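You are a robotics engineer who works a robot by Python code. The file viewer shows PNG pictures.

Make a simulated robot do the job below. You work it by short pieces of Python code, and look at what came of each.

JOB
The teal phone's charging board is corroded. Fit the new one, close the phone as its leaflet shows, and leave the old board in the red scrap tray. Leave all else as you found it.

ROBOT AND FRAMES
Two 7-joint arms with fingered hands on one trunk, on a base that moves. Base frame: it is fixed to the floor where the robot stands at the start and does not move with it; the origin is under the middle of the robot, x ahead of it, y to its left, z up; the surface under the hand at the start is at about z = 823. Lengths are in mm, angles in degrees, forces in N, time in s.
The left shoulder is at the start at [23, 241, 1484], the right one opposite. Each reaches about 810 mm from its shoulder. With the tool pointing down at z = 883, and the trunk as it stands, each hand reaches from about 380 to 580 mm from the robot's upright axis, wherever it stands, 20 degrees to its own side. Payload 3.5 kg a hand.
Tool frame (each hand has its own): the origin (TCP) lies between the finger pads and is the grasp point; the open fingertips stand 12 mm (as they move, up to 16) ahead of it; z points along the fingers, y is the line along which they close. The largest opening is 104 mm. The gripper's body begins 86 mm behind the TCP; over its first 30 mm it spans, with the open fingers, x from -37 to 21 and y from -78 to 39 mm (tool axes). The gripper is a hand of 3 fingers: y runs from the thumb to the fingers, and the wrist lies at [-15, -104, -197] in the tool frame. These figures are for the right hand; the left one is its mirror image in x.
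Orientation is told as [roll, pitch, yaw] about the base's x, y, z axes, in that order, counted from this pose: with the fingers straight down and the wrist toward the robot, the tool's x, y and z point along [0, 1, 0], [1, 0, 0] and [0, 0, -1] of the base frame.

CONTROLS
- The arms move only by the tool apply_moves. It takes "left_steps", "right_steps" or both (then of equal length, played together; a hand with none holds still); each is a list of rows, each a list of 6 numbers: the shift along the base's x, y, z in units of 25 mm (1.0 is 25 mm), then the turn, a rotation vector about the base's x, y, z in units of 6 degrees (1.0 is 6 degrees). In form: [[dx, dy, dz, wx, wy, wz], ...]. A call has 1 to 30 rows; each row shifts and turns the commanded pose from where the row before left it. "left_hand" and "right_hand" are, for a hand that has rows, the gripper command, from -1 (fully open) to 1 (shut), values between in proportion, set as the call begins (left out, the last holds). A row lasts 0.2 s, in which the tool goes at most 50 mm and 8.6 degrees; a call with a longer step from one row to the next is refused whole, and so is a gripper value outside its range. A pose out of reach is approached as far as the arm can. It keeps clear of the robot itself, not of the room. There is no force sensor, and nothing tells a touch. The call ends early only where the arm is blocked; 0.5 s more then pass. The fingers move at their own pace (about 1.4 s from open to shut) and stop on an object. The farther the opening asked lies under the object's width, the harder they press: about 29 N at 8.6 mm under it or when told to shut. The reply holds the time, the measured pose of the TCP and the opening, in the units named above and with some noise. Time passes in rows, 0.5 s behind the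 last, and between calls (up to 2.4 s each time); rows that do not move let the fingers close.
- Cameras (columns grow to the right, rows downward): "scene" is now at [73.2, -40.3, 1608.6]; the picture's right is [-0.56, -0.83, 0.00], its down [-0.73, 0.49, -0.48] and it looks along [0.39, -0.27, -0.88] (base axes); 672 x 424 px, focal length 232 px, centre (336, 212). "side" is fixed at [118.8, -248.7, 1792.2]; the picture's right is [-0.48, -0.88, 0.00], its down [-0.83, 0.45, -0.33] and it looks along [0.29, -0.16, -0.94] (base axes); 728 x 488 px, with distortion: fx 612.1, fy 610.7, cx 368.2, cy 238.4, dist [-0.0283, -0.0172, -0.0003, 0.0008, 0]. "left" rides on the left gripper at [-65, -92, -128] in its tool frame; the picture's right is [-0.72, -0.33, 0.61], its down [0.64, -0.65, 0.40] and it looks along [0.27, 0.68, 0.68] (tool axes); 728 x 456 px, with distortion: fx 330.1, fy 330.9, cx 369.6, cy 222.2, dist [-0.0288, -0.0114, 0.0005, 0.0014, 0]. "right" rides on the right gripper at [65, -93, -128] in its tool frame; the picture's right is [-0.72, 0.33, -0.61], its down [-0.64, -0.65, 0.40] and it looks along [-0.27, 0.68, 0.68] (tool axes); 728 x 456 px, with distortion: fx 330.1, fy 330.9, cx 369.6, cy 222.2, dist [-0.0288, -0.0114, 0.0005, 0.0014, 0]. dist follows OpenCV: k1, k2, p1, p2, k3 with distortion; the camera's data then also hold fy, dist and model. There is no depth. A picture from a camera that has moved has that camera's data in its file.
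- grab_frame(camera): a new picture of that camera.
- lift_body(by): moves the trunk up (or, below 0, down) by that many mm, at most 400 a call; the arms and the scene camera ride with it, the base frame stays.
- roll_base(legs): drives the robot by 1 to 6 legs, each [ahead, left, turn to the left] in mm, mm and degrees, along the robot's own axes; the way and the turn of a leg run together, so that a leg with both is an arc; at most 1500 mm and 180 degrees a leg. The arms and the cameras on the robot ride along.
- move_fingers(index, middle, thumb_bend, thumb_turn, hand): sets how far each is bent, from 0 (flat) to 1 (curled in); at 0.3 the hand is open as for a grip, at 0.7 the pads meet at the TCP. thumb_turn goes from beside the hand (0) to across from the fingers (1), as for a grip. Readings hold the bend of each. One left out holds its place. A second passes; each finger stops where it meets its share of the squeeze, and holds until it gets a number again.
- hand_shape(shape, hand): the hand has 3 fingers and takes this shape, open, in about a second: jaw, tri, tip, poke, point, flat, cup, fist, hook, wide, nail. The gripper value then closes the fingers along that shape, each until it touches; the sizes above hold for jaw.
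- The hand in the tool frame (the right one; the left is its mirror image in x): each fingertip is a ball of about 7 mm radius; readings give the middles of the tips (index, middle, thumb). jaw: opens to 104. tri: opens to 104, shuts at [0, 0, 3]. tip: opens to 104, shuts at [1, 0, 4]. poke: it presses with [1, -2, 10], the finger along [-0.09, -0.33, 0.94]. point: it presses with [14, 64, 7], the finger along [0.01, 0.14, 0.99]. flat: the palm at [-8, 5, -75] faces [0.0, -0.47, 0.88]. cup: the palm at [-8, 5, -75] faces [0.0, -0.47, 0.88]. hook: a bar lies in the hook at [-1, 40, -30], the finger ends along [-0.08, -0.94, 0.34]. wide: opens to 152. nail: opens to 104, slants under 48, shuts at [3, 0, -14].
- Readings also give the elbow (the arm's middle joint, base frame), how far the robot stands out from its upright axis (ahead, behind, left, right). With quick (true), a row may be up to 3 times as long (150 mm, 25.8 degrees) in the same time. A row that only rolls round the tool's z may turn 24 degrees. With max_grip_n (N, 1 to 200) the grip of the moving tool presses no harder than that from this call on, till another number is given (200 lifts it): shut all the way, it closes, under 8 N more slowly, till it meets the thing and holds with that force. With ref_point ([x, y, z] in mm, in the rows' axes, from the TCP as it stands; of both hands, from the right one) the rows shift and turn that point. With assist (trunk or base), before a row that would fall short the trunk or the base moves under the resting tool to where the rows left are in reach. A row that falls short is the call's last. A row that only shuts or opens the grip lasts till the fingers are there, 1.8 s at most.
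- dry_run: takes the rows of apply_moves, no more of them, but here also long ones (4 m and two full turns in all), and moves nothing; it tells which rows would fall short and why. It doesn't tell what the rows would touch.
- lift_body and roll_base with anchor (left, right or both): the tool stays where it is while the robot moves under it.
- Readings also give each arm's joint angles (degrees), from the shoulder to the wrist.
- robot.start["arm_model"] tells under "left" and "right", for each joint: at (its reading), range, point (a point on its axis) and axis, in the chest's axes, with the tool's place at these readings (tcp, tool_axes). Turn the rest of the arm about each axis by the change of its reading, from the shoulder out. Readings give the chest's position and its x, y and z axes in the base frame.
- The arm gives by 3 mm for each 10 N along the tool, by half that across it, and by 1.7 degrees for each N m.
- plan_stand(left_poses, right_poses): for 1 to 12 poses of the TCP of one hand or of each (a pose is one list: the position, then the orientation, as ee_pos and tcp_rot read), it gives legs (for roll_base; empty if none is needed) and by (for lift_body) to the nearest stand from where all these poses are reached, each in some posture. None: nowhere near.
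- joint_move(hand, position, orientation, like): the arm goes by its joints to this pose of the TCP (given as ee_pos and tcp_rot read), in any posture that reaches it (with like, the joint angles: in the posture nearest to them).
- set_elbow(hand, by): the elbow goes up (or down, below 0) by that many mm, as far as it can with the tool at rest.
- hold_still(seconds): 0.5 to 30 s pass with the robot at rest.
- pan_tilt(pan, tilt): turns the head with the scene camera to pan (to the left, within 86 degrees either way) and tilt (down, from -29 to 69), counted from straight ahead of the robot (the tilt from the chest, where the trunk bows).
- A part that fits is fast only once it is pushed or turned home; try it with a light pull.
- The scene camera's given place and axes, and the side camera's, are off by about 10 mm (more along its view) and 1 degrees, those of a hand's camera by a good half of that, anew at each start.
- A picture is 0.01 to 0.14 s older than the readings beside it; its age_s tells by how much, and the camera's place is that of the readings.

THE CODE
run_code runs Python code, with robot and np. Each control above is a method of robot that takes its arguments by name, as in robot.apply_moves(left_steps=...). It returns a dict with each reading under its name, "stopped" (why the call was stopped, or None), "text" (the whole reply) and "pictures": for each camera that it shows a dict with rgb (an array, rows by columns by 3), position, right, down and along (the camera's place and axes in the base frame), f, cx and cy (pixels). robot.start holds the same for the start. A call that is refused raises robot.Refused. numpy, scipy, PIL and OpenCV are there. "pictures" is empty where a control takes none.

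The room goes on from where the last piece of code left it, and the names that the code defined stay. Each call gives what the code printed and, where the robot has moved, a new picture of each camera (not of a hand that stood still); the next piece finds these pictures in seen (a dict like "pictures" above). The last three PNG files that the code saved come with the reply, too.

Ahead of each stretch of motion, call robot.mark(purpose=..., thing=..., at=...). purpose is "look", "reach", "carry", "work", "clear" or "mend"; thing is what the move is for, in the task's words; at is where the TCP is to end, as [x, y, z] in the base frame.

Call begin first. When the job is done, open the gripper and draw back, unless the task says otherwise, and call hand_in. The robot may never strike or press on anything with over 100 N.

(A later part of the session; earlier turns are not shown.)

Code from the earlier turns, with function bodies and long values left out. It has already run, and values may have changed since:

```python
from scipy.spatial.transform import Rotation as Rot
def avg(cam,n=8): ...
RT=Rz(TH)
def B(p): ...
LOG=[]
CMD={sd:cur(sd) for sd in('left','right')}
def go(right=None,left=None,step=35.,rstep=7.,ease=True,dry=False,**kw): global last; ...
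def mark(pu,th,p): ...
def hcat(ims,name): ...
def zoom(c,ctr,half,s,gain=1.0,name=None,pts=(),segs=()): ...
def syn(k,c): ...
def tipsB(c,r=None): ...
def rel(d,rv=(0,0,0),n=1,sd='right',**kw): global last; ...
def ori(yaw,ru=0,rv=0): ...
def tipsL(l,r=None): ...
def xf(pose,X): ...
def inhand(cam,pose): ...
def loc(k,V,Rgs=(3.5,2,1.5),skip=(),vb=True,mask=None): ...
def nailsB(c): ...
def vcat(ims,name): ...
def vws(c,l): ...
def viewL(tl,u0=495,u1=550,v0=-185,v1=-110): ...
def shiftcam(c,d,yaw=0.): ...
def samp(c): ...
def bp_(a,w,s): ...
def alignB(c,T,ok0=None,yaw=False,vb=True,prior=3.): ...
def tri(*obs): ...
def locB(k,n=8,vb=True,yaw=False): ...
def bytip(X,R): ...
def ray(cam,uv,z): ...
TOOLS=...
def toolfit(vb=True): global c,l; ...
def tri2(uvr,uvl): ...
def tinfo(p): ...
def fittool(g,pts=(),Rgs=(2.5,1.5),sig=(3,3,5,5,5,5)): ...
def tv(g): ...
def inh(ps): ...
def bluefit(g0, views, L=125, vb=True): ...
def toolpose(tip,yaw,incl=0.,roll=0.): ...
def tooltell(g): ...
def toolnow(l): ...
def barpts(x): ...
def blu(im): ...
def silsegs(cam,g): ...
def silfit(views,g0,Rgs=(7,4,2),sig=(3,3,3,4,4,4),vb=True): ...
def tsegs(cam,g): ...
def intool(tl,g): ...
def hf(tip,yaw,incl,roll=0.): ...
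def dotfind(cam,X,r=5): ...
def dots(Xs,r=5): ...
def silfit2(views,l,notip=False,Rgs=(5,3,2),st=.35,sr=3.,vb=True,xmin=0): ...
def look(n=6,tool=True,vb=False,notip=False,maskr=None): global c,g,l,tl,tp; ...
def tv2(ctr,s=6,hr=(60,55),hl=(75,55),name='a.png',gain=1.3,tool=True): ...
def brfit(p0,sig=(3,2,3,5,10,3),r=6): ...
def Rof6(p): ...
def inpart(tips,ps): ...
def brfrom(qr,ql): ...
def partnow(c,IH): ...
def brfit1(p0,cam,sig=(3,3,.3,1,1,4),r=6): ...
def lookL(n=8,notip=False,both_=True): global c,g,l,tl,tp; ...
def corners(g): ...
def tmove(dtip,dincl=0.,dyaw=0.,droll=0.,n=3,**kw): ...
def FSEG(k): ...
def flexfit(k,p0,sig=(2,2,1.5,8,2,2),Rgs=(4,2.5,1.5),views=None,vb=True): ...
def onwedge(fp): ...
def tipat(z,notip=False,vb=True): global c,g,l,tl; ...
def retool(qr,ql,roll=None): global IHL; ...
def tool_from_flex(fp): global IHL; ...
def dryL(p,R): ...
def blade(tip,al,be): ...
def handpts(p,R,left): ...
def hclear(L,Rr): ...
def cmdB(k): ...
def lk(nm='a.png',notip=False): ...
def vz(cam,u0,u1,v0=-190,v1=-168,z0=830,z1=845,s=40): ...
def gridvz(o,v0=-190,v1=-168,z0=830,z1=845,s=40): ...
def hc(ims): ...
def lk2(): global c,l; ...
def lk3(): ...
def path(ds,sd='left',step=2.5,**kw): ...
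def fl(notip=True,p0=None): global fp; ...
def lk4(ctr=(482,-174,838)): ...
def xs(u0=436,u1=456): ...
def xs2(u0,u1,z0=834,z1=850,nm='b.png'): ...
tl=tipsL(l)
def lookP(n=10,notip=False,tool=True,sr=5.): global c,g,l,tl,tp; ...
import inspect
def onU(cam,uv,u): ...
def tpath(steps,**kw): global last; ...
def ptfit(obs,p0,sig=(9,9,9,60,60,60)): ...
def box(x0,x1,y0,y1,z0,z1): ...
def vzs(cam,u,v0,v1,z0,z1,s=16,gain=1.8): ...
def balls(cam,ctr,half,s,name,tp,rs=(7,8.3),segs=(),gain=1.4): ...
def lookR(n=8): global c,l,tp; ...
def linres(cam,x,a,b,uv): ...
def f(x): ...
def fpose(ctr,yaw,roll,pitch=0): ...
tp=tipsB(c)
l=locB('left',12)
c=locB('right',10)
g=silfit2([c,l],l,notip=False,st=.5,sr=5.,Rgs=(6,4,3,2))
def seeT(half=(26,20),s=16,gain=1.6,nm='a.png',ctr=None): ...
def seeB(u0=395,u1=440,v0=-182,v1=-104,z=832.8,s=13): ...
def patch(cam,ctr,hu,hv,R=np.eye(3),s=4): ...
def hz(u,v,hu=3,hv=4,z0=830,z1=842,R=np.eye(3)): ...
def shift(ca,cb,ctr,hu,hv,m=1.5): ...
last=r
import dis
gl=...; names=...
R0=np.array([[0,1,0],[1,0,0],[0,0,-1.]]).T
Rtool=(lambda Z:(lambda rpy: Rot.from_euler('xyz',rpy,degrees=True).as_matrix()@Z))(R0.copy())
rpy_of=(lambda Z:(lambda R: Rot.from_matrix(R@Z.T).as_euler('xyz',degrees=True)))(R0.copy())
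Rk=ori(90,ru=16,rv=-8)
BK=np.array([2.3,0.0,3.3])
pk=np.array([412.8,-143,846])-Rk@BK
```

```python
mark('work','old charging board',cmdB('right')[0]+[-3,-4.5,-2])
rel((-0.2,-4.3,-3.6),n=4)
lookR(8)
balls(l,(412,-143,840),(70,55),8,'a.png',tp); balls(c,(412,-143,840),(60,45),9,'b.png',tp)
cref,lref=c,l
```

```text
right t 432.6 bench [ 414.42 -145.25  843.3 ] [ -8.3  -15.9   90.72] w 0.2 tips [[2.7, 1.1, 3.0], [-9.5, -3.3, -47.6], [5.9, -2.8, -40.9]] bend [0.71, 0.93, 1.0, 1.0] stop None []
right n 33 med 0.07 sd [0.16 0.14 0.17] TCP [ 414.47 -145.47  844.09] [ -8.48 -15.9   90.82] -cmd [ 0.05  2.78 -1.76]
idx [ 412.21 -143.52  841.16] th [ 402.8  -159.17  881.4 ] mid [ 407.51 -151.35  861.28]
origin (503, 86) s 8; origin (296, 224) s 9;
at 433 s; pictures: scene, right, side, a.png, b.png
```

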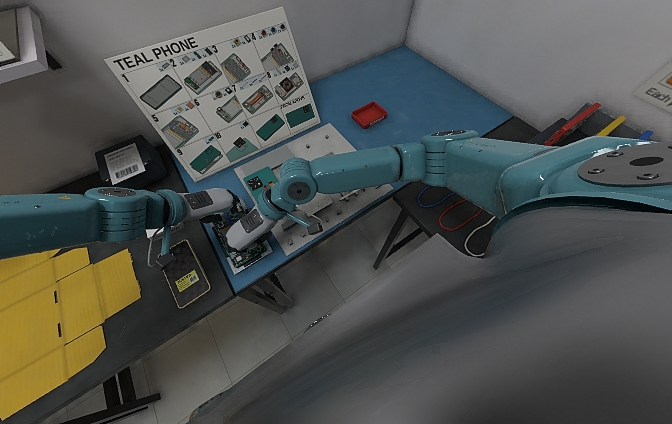

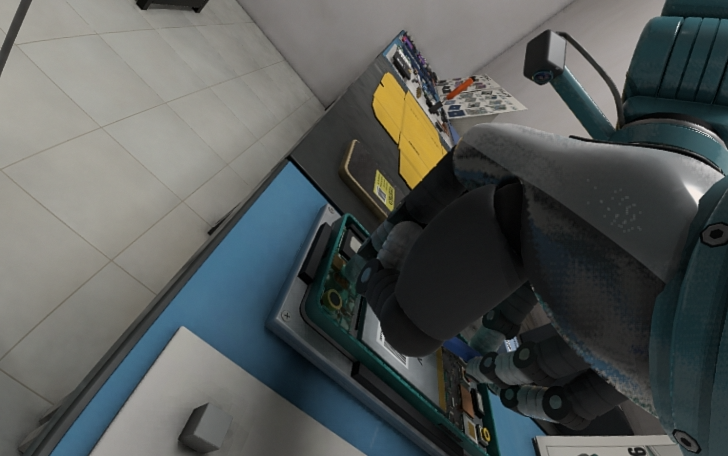

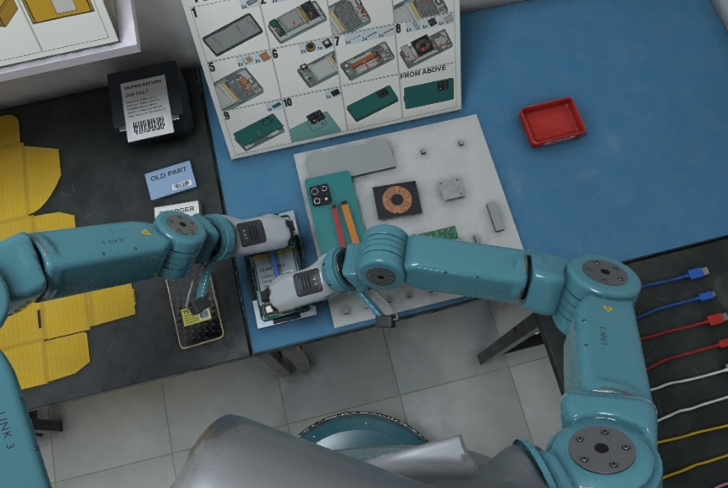

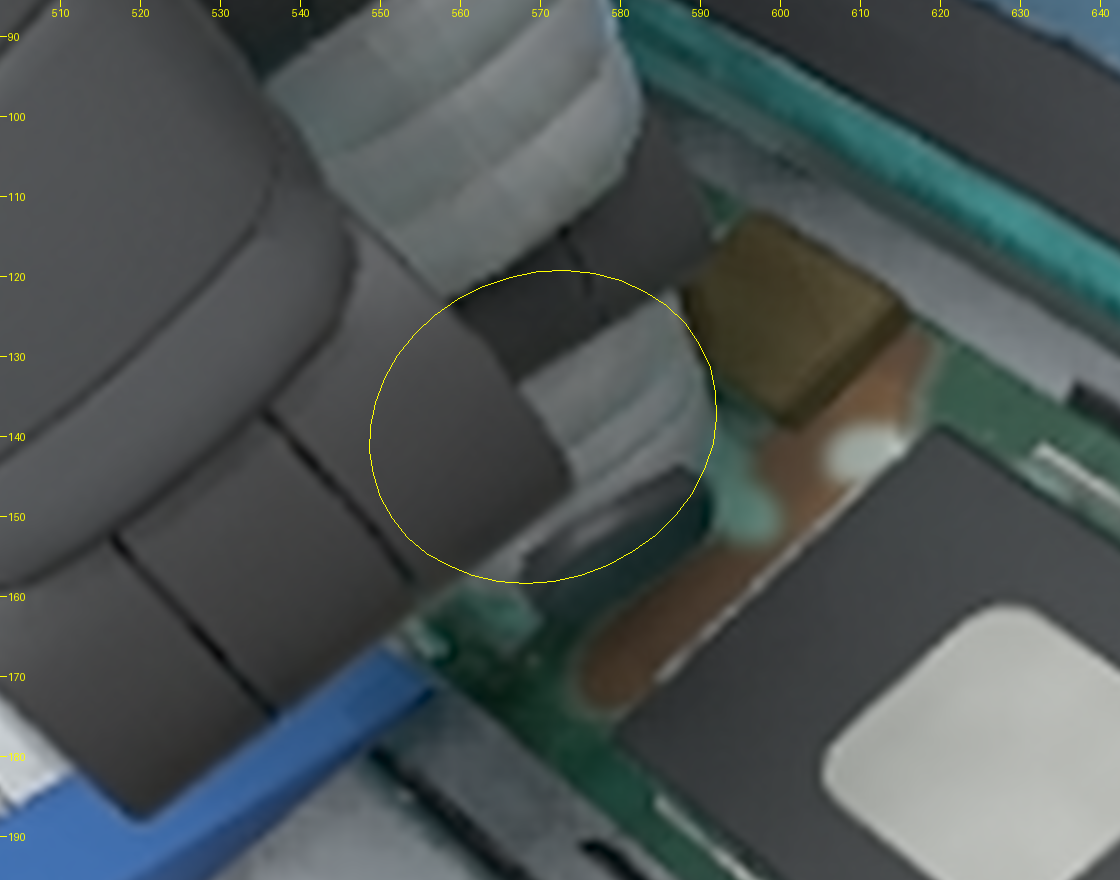

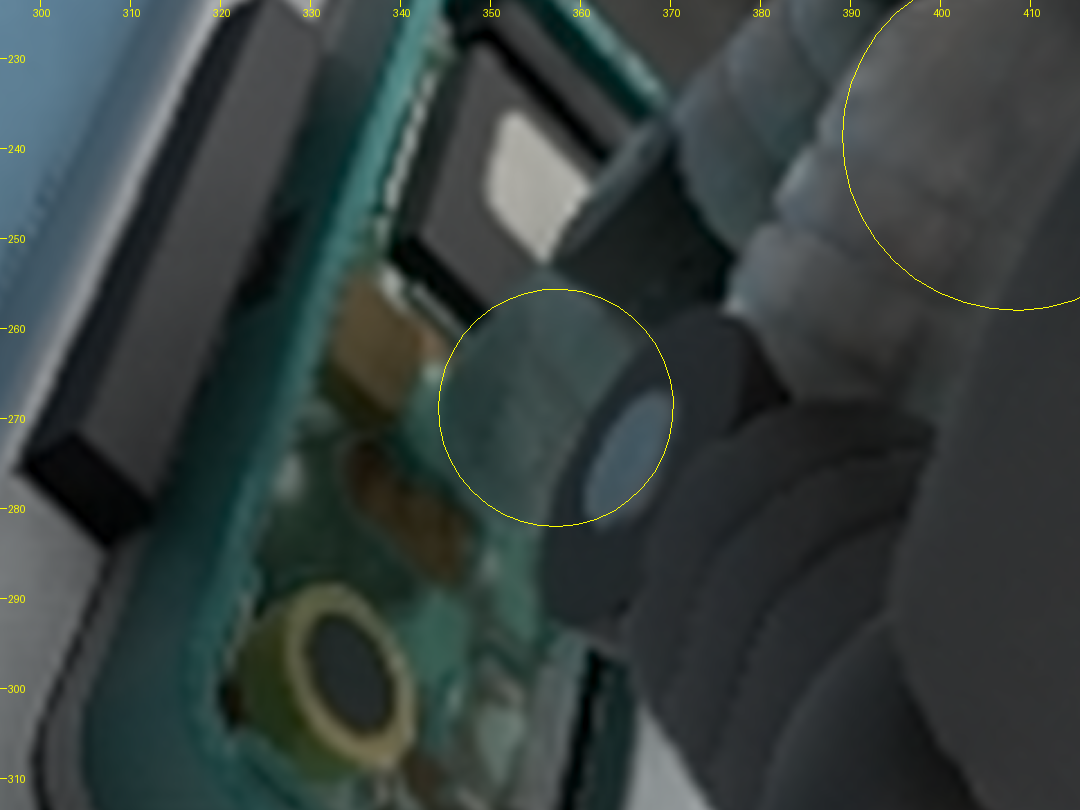

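```python
path([(-0.8,-0.3,-1.1),(-3.2,0,0.2),(-1.0,0,1.2)],sd='right',step=0.9)
lookR(8)
print('spk',shift(lref,l,(412,-121,835.6),7,8,3),'batt',shift(lref,l,(447,-125,835.7),4,6))
balls(l,(412,-143,840),(90,70),6,'a.png',tp); balls(c,(412,-143,840),(60,45),9,'b.png',tp)
```

```text
right t 434.3 bench [ 410.8  -146.42  842.8 ] [ -8.3  -15.9   90.72] w 0.2 tips [[2.7, 1.1, 3.0], [-9.5, -3.3, -47.6], [5.9, -2.8, -40.9]] bend [0.71, 0.93, 1.0, 1.0] stop None []
right n 30 med 0.07 sd [0.16 0.15 0.18] TCP [ 411.1  -146.29  843.63] [ -8.34 -15.97  90.83] -cmd [ 1.67  2.26 -2.53]
idx [ 408.83 -144.34  840.7 ] th [ 399.53 -160.05  880.94] mid [ 404.18 -152.2   860.82]
spk (array([0., 0.]), 1.0) batt (array([0., 0.]), 0.99)
origin (483, 70) s 6; origin (300, 226) s 9;
at 434 s; pictures: scene, right, side, a.png, b.png
```

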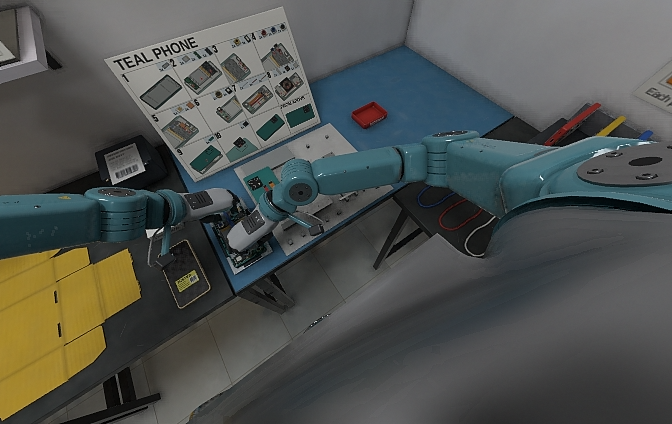

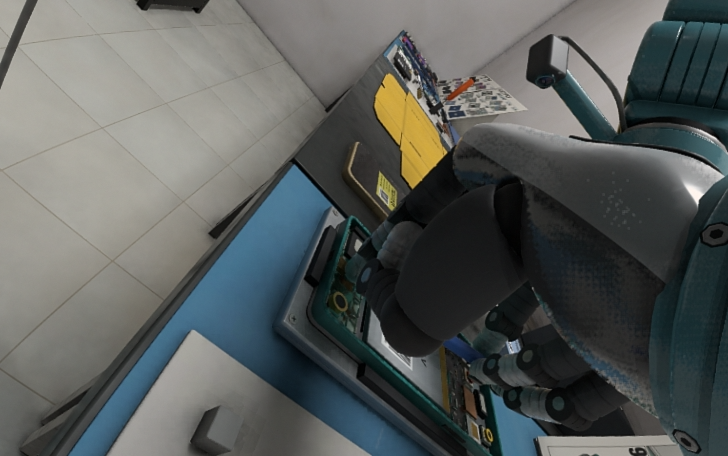

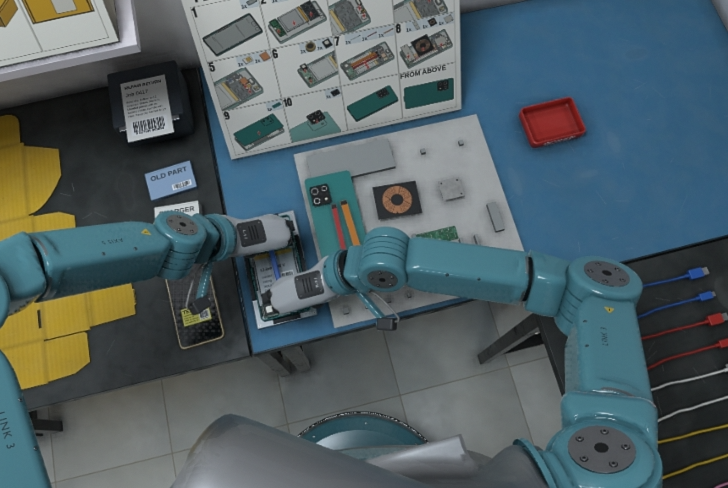

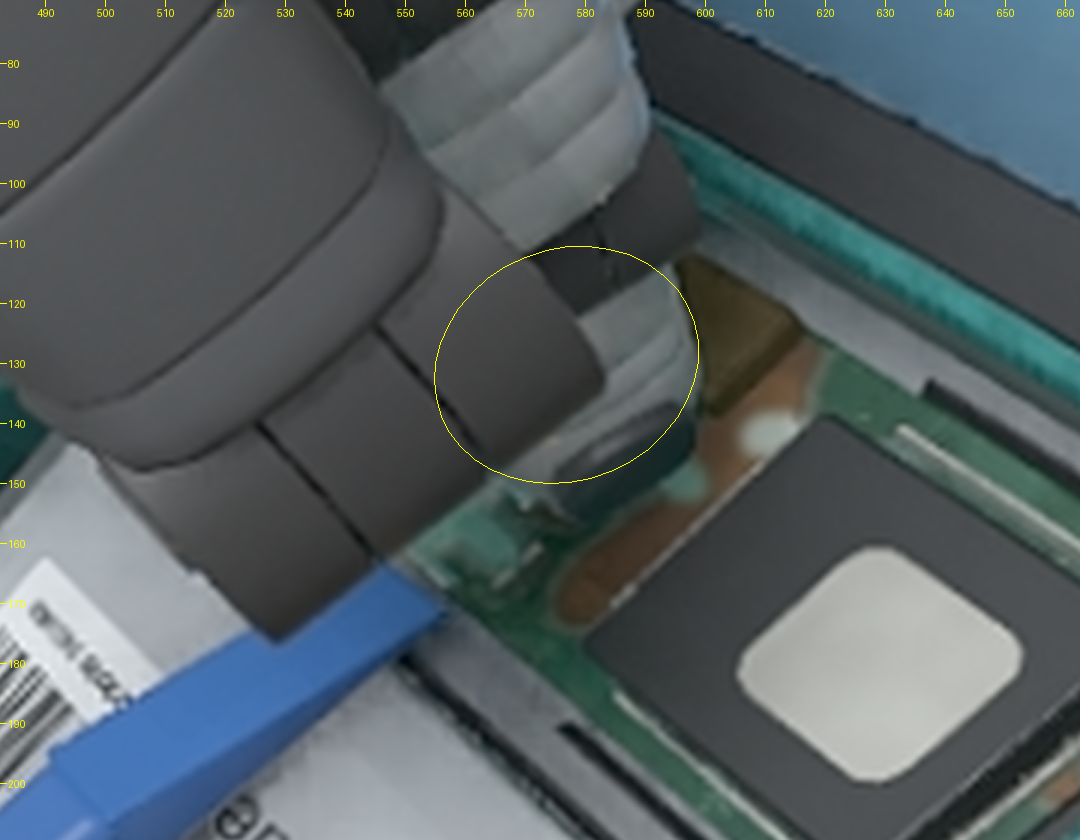

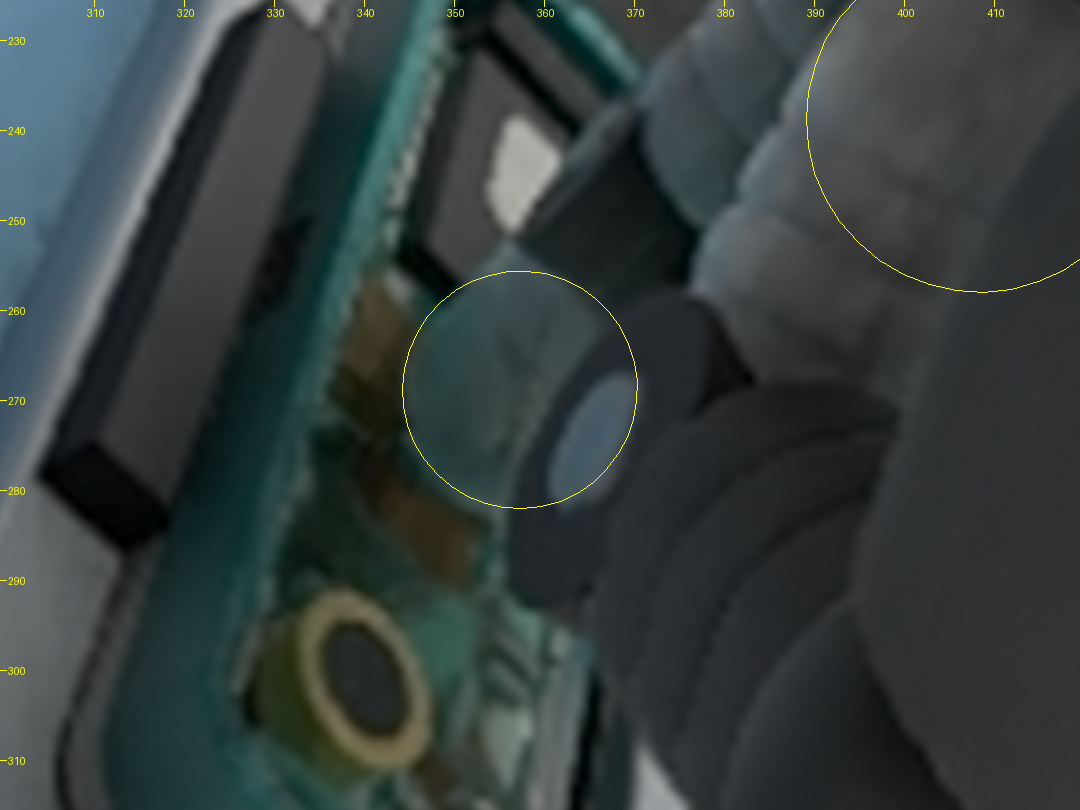

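```python
IHL=inhand(l,g); syn('left',l)
pr,Rr_=cmdB('right')
wl=[hf((425.5,-140,836.3),0,11.5,-4.5),hf((425,-125,836.3),0,11.5,-4.5),hf((423.3,-125,835.2),0,11.5,-4.5)]
mark('reach','speaker',wl[-1][0])
go(right=[(pr+[3,0,4],Rr_),(pr+[2,-15,16],Rr_),(np.array([408,-215,868.]),ori(85,ru=10,rv=-5))],left=wl,step=10,rstep=4)
def lookQ(n=10,notip=False,tool=True):
    global c,l,tp,tl,g
    l=locB('left',n,vb=False); c=loc('right',{'right':avg('right',n),'left':avg('left',2)},vb=False); tp=tipsB(c); tl=tipsL(l)
    print('R',c['tcp'],'idx',tp[0],'th',tp[2],'| L',l['tcp'],'-cmd',l['tcp']-B(CMD['left'][0]),'model',toolnow(l)[:3])
    if tool: g=silfit2([c,l],l,notip=notip,st=.5,sr=5.,Rgs=(6,4,3,2))
lookQ(); seeT(); seeB()
```

```text
right t 436.4 bench [ 408.19 -212.79  865.3 ] [ -4.1  -10.7   85.42] w 0.2 tips [[2.2, -0.6, 3.3], [-9.5, -3.3, -47.6], [5.9, -2.8, -40.9]] bend [0.71, 0.93, 1.0, 1.0] stop None []
left t 436.4 bench [ 517.51 -129.47  863.3 ] [ 16.1   -0.6  -88.88] w 2.7 tips [[-4.8, 7.3, 5.1], [10.3, 4.7, 4.3], [-2.5, -10.8, 1.6]] bend [0.68, 0.71, 0.66, 1.0] stop None []
R [ 408.06 -213.71  866.03] idx [ 406.11 -213.5   862.53] th [ 398.45 -223.26  905.17] | L [ 517.25 -128.86  864.65] -cmd [ 1.52 -0.23  1.26] model [ 424.77 -125.82  836.57]
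sil n [64] med 0.22 x [-1.18  1.06  1.22 -0.66 -0.08 13.28] tool tip [ 428.71 -148.66  836.6 ] yaw 14.0 incl 12.3 roll -2.7
origin (342, 219) s 16; origin (484, 126) s 16;
at 436 s; pictures: scene, right, left, side, a.png, b.png
```

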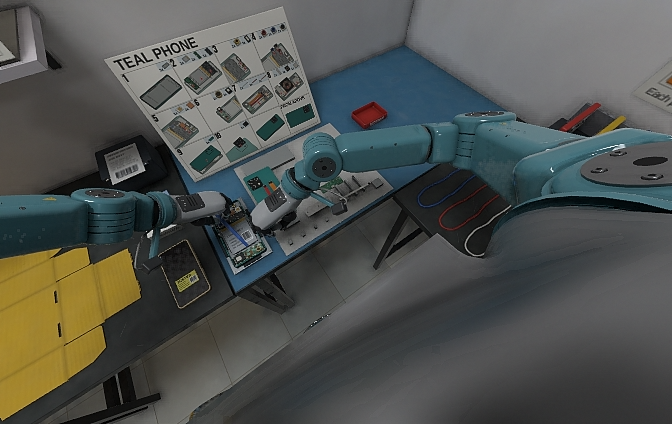

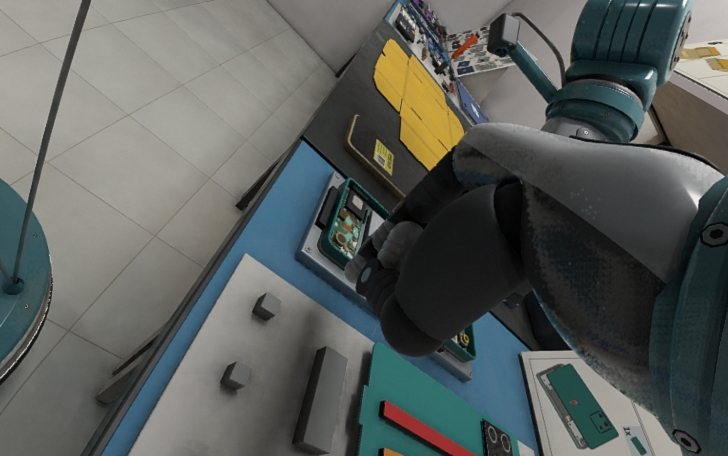

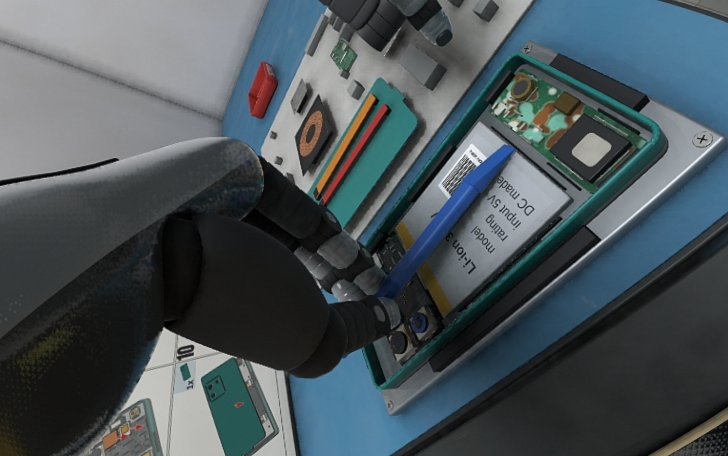

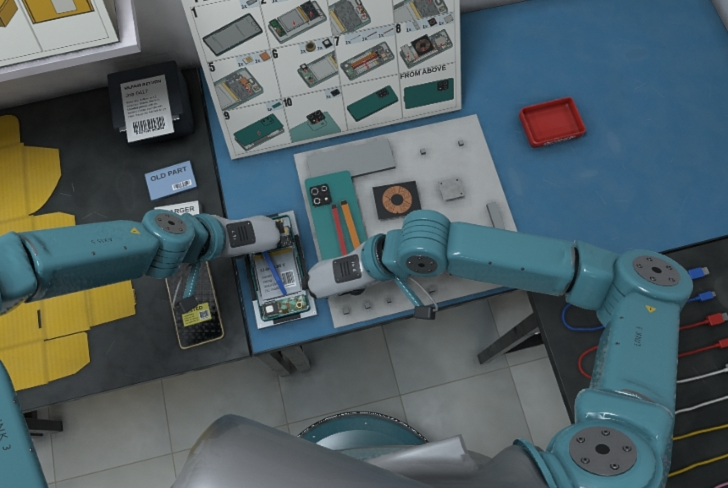

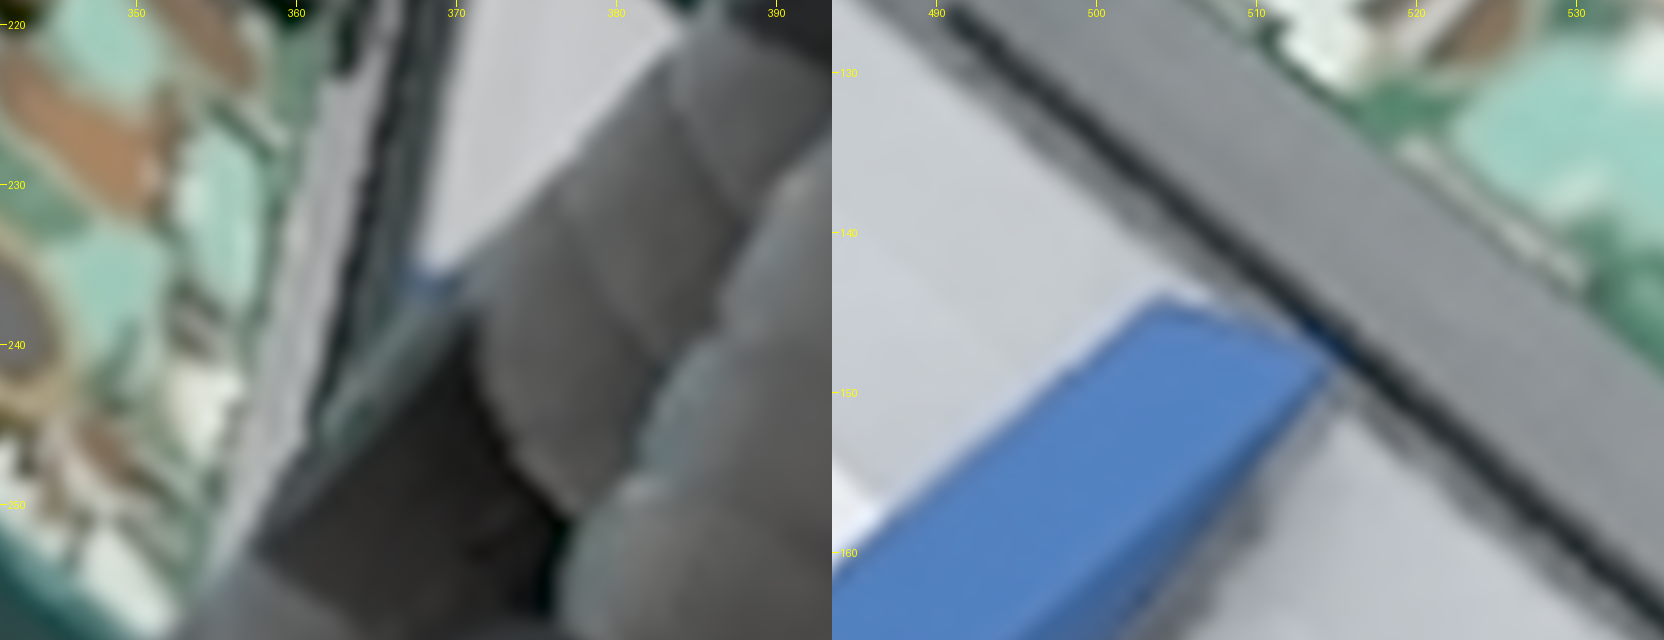

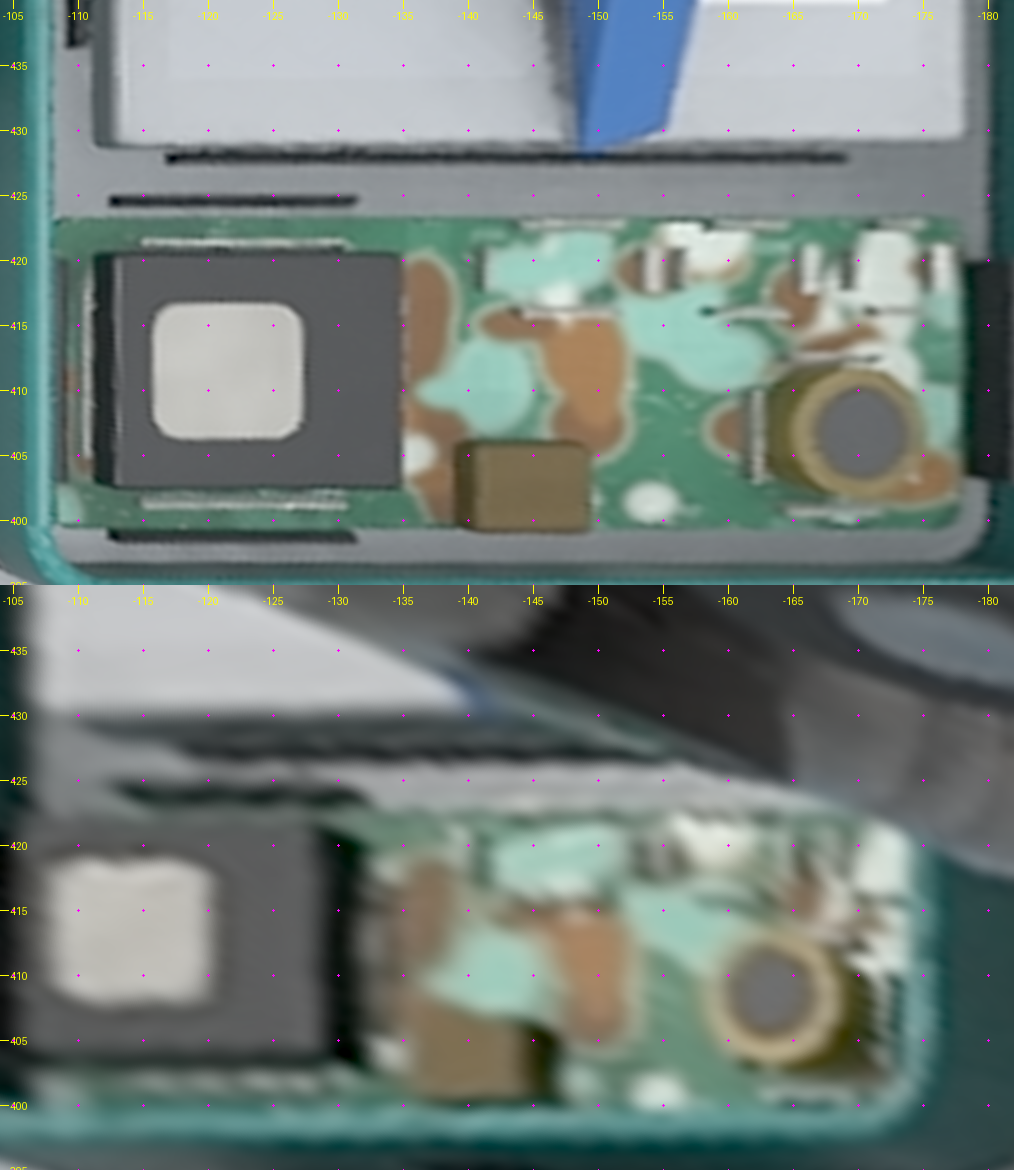

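```python
for r in LOG[-12:]: print(r['time_s'],r['left_width'],r['left_fingertips'],r['left_bend'])
for r in LOG:
    if 345<r['time_s']<357: print(r['time_s'],r['left_width'],r['left_fingertips'],r['left_bend'])
zoom(l,(370,290),(70,60),8,gain=1.8,name='a.png')
import linecache
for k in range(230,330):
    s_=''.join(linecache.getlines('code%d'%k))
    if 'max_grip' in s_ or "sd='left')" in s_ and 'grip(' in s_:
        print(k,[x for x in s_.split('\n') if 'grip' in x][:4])
```

```text
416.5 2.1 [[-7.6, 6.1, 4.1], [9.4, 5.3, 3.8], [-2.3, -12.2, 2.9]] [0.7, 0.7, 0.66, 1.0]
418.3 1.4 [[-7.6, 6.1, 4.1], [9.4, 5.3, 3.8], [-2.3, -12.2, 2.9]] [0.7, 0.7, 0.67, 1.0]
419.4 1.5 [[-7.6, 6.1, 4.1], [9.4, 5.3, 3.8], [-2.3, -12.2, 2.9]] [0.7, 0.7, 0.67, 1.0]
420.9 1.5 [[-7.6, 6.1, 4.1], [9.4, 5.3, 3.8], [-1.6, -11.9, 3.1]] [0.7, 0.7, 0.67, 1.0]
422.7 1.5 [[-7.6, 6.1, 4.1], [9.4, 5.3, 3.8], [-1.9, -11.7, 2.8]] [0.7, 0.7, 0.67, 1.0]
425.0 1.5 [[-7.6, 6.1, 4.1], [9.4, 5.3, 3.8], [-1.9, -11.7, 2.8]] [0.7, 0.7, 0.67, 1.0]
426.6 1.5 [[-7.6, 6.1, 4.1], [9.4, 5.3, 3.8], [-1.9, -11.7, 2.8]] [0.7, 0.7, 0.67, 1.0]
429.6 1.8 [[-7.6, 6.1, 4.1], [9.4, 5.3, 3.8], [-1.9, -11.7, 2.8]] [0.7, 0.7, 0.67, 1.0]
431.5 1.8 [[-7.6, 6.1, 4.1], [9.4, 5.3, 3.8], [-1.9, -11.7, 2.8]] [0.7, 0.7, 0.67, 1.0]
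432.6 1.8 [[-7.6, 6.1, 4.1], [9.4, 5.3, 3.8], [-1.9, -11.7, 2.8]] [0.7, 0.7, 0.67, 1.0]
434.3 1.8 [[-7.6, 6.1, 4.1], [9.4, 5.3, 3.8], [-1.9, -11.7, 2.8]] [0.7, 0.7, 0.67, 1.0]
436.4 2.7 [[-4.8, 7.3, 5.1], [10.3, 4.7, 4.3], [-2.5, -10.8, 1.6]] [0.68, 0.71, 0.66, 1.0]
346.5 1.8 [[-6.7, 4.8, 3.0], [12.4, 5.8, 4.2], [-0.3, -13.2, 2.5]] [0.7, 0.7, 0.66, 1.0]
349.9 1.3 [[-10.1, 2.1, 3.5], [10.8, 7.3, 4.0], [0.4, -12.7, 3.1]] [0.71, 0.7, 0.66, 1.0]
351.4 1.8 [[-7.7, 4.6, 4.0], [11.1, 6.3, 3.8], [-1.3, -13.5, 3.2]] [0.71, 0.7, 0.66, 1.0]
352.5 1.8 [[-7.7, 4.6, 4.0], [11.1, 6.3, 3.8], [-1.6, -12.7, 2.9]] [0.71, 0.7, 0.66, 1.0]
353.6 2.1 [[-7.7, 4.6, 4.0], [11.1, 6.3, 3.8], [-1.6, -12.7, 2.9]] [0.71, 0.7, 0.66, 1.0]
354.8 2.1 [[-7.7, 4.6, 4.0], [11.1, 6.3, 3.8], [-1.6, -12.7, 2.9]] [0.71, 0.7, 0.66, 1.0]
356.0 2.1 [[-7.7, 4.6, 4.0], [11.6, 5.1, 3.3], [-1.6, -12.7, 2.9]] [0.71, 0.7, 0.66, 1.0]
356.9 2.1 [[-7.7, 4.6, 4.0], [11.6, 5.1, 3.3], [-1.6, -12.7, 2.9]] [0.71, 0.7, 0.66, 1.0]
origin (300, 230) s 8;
at 436 s; pictures: a.png
```

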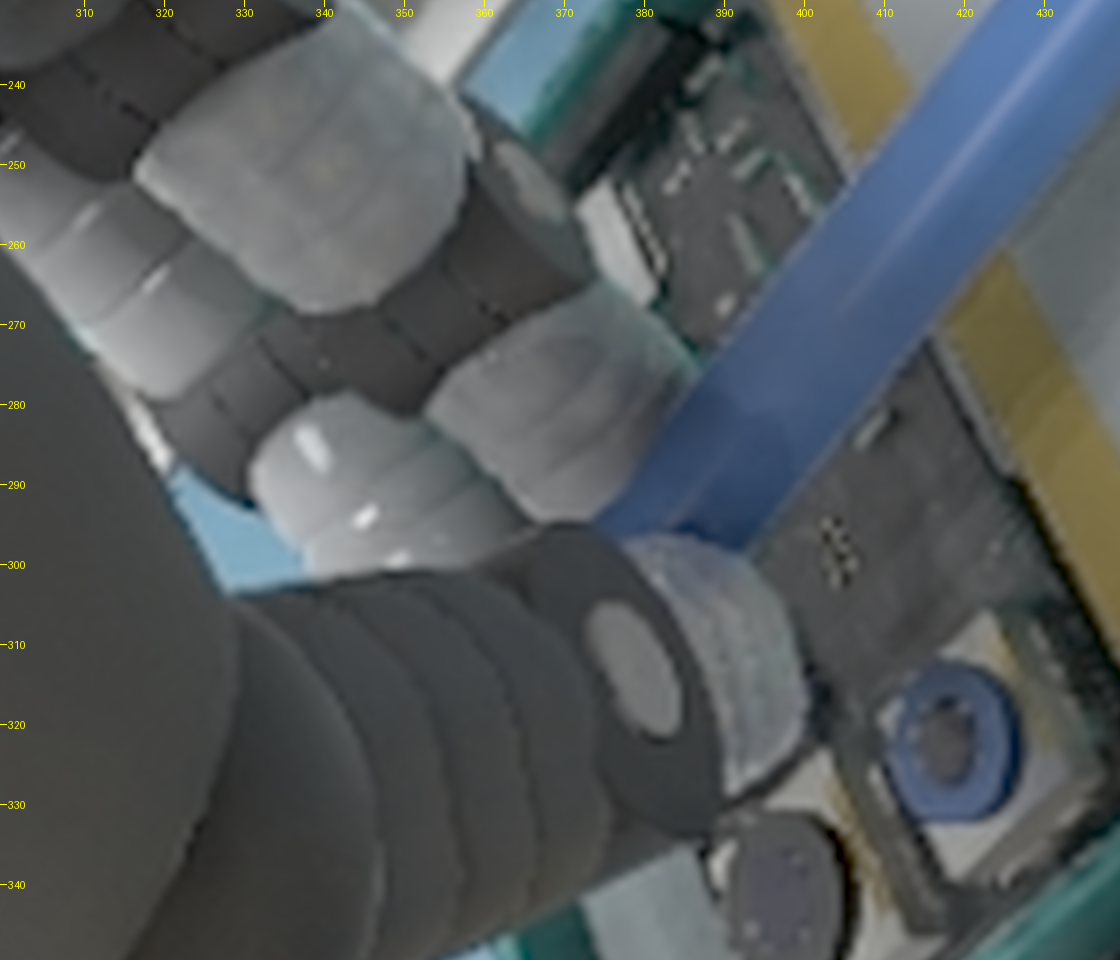

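```python
mark('mend','pry tool',cmdB('left')[0]+[0,0,4])
pr,Rr_=cmdB('right'); pl,Rl_=cmdB('left')
go(left=[(pl+[0,0,4],Rl_)],right=[(np.array([440,-225,872.]),ori(75,ru=8))],step=10)
lookQ(); seeT()
```

```text
right t 437.8 bench [ 441.5  -222.19  869.5 ] [ 1.9  -8.   74.92] w 0.2 tips [[2.2, -0.6, 3.3], [-9.5, -3.3, -47.6], [5.9, -2.8, -40.9]] bend [0.71, 0.93, 1.0, 1.0] stop None []
left t 437.8 bench [ 516.04 -130.17  867.5 ] [ 16.1   -0.6  -88.88] w 1.4 tips [[-4.8, 7.3, 5.1], [9.6, 6.8, 3.9], [0.0, -11.5, 3.0]] bend [0.69, 0.7, 0.67, 1.0] stop None []
R [ 441.6  -221.57  870.33] idx [ 439.34 -221.11  867.05] th [ 434.93 -228.57  910.61] | L [ 516.39 -129.79  868.3 ] -cmd [ 0.66 -1.15  0.91] model [ 423.89 -126.72  840.27]
sil n [2, 12] med 0.63 x [ 0.    1.27  1.06  0.02 -0.43 -0.36] tool tip [ 423.54 -127.54  841.93] yaw 0.1 incl 11.0 roll -4.7
origin (300, 155) s 16; origin (522, 144) s 16;
at 438 s; pictures: scene, right, left, side, a.png
```

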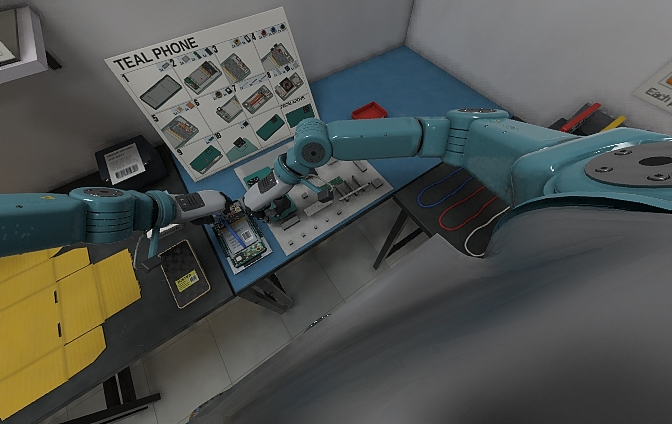

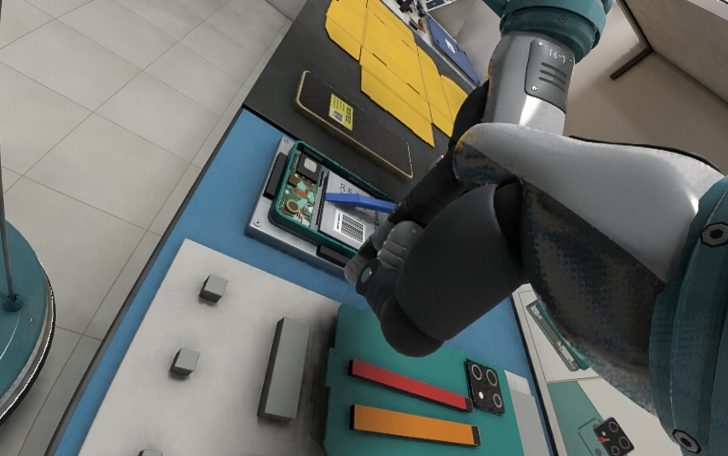

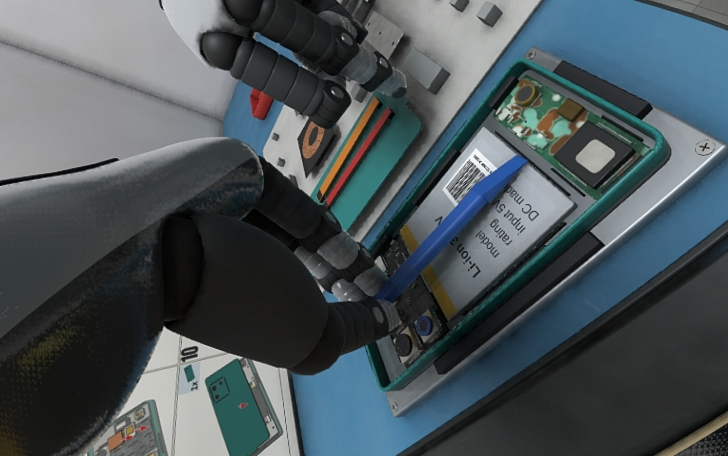

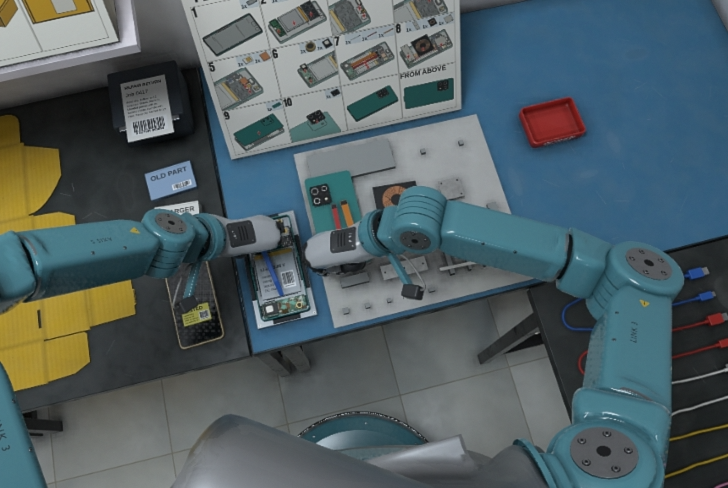

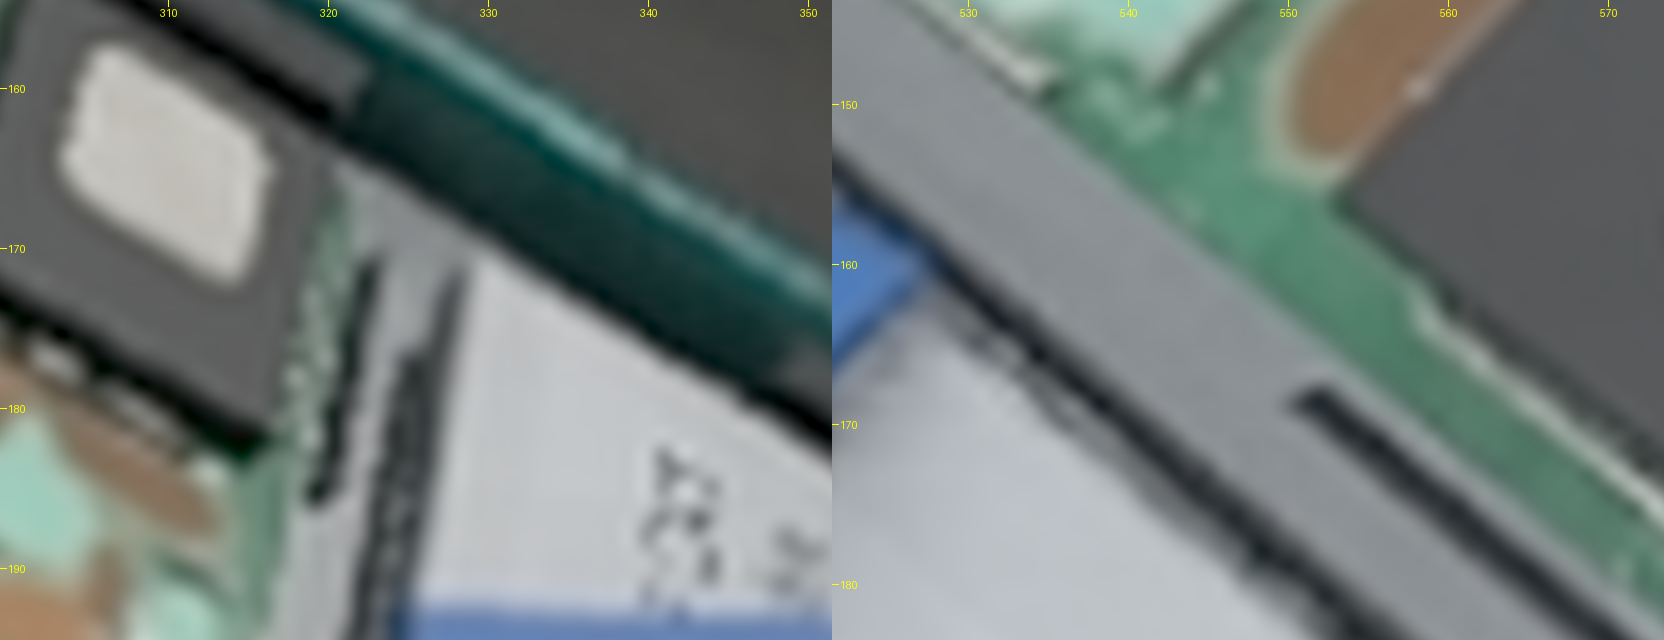

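```python
hcat([zoom(c,(330,198),(22,18),20,gain=1.3),zoom(l,(518,160),(22,18),20,gain=1.3)],'a.png')
```

```text
origin (308, 180) s 20; origin (496, 142) s 20;
at 438 s; pictures: a.png
```

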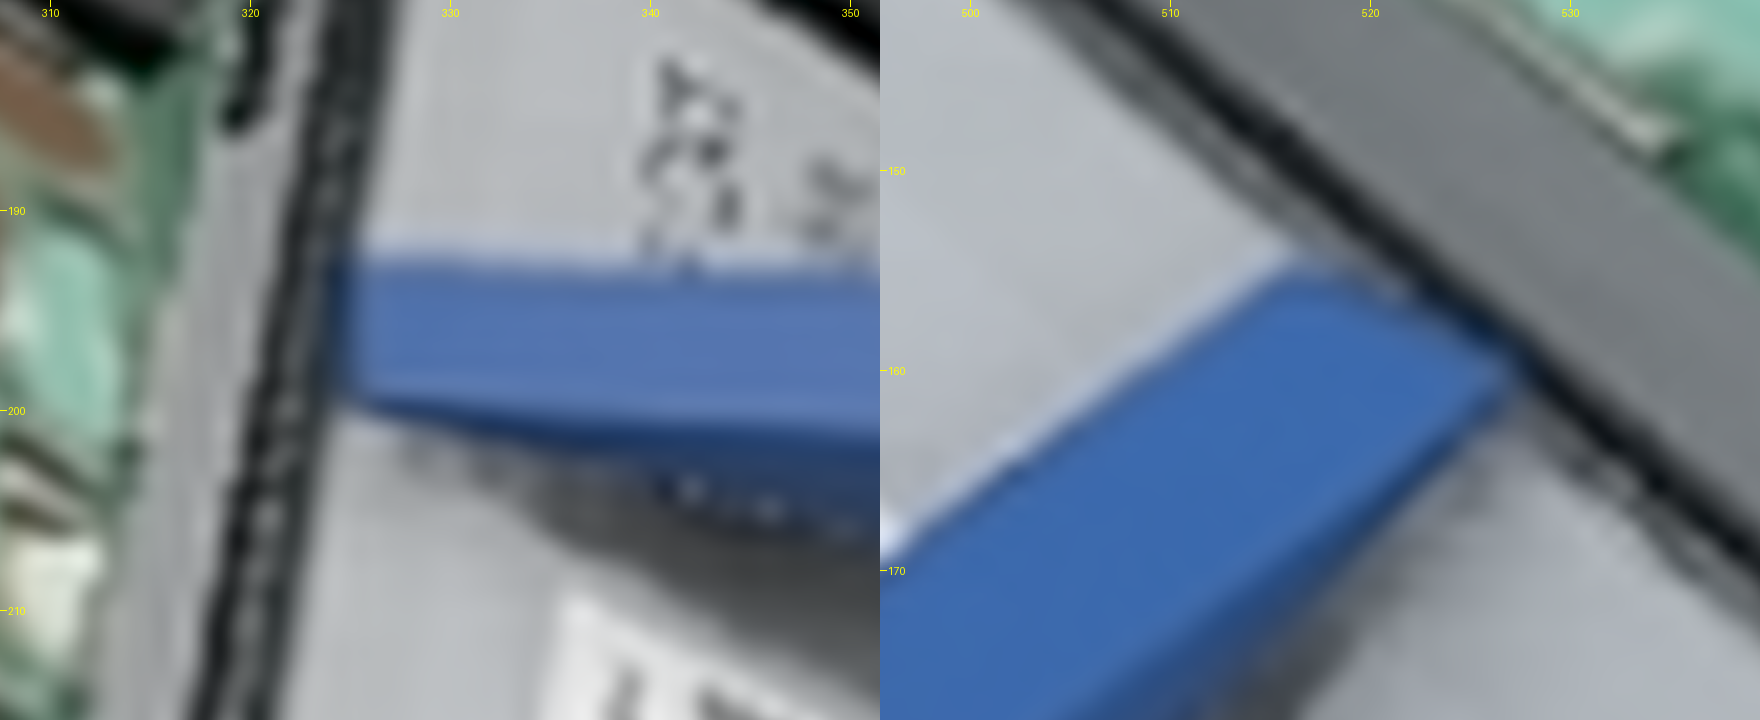

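```python
IHL_prev=IHL
gn=retool([(323.8,192.3),(324.2,199.8)],[(527.7,160.2),(516.3,154.2)])
g=silfit2([c,l],l,st=1.5,sr=5.,Rgs=(4,3,2)); IHL=inhand(l,g); print(IHL,IHL_prev)
sgT=[xf(g,[a,b]) for a,b in TOOLS] if 'TOOLS' in globals() else []
hcat([zoom(c,(350,200),(60,40),7,gain=1.3,segs=sgT),zoom(l,(455,230),(100,100),2.8,gain=1.3,segs=sgT)],'a.png')
```

```text
[(array([ 427.41, -140.01,  836.29]), [0.44, 0.44]), (array([ 428.73, -146.97,  836.11]), [0.31, 0.31])]
tool tip [ 423.89 -126.72  840.27] yaw 0.4 incl 11.4 roll -4.7
tool tip [ 428.07 -143.49  835.85] yaw 11.1 incl 14.4 roll -4.6
sil n [40, 62] med 0.22 x [ 0.26  1.56  0.63 -0.03  0.29 -0.98] tool tip [ 427.8  -143.48  835.94] yaw 10.0 incl 14.6 roll -4.9
(array([-94.35,  11.68,   6.63]), array([[-0.99,  0.14,  0.04],
       [ 0.15,  0.98,  0.14],
       [-0.02,  0.14, -0.99]])) (array([-96.56,  -5.1 ,   1.29]), array([[-1.  , -0.02,  0.08],
       [-0.01,  1.  ,  0.09],
       [-0.08,  0.09, -0.99]]))
origin (290, 160) s 7; origin (355, 130) s 2.8;
at 438 s; pictures: a.png
```

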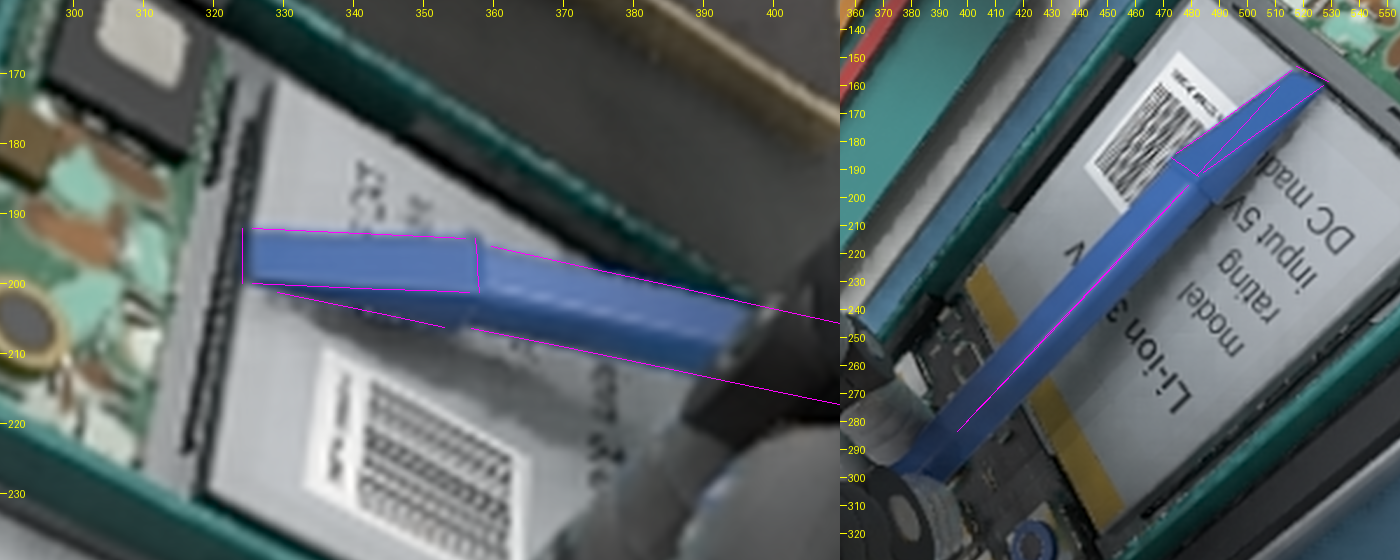

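```python
rel((0,0,7),n=3,sd='left',left_hand=1.0,max_grip_n=20)
lookQ(tool=False)
hcat([zoom(c,(335,190),(40,30),11,gain=1.3),zoom(l,(525,165),(40,30),11,gain=1.3)],'a.png')
```

```text
left t 438.6 bench [ 516.67 -127.83  874.6 ] [ 16.    -0.6  -88.88] w 2.3 tips [[-2.6, 5.8, 4.7], [9.6, 6.8, 3.9], [0.5, -10.3, 2.5]] bend [0.7, 0.7, 0.66, 1.0] stop None []
R [ 441.34 -221.32  870.53] idx [ 439.08 -220.86  867.25] th [ 434.61 -228.35  910.79] | L [ 516.61 -128.7   874.91] -cmd [ 0.88 -0.07  0.52] model [ 428.04 -142.53  842.57]
origin (295, 160) s 11; origin (485, 135) s 11;
at 439 s; pictures: scene, left, side, a.png
```

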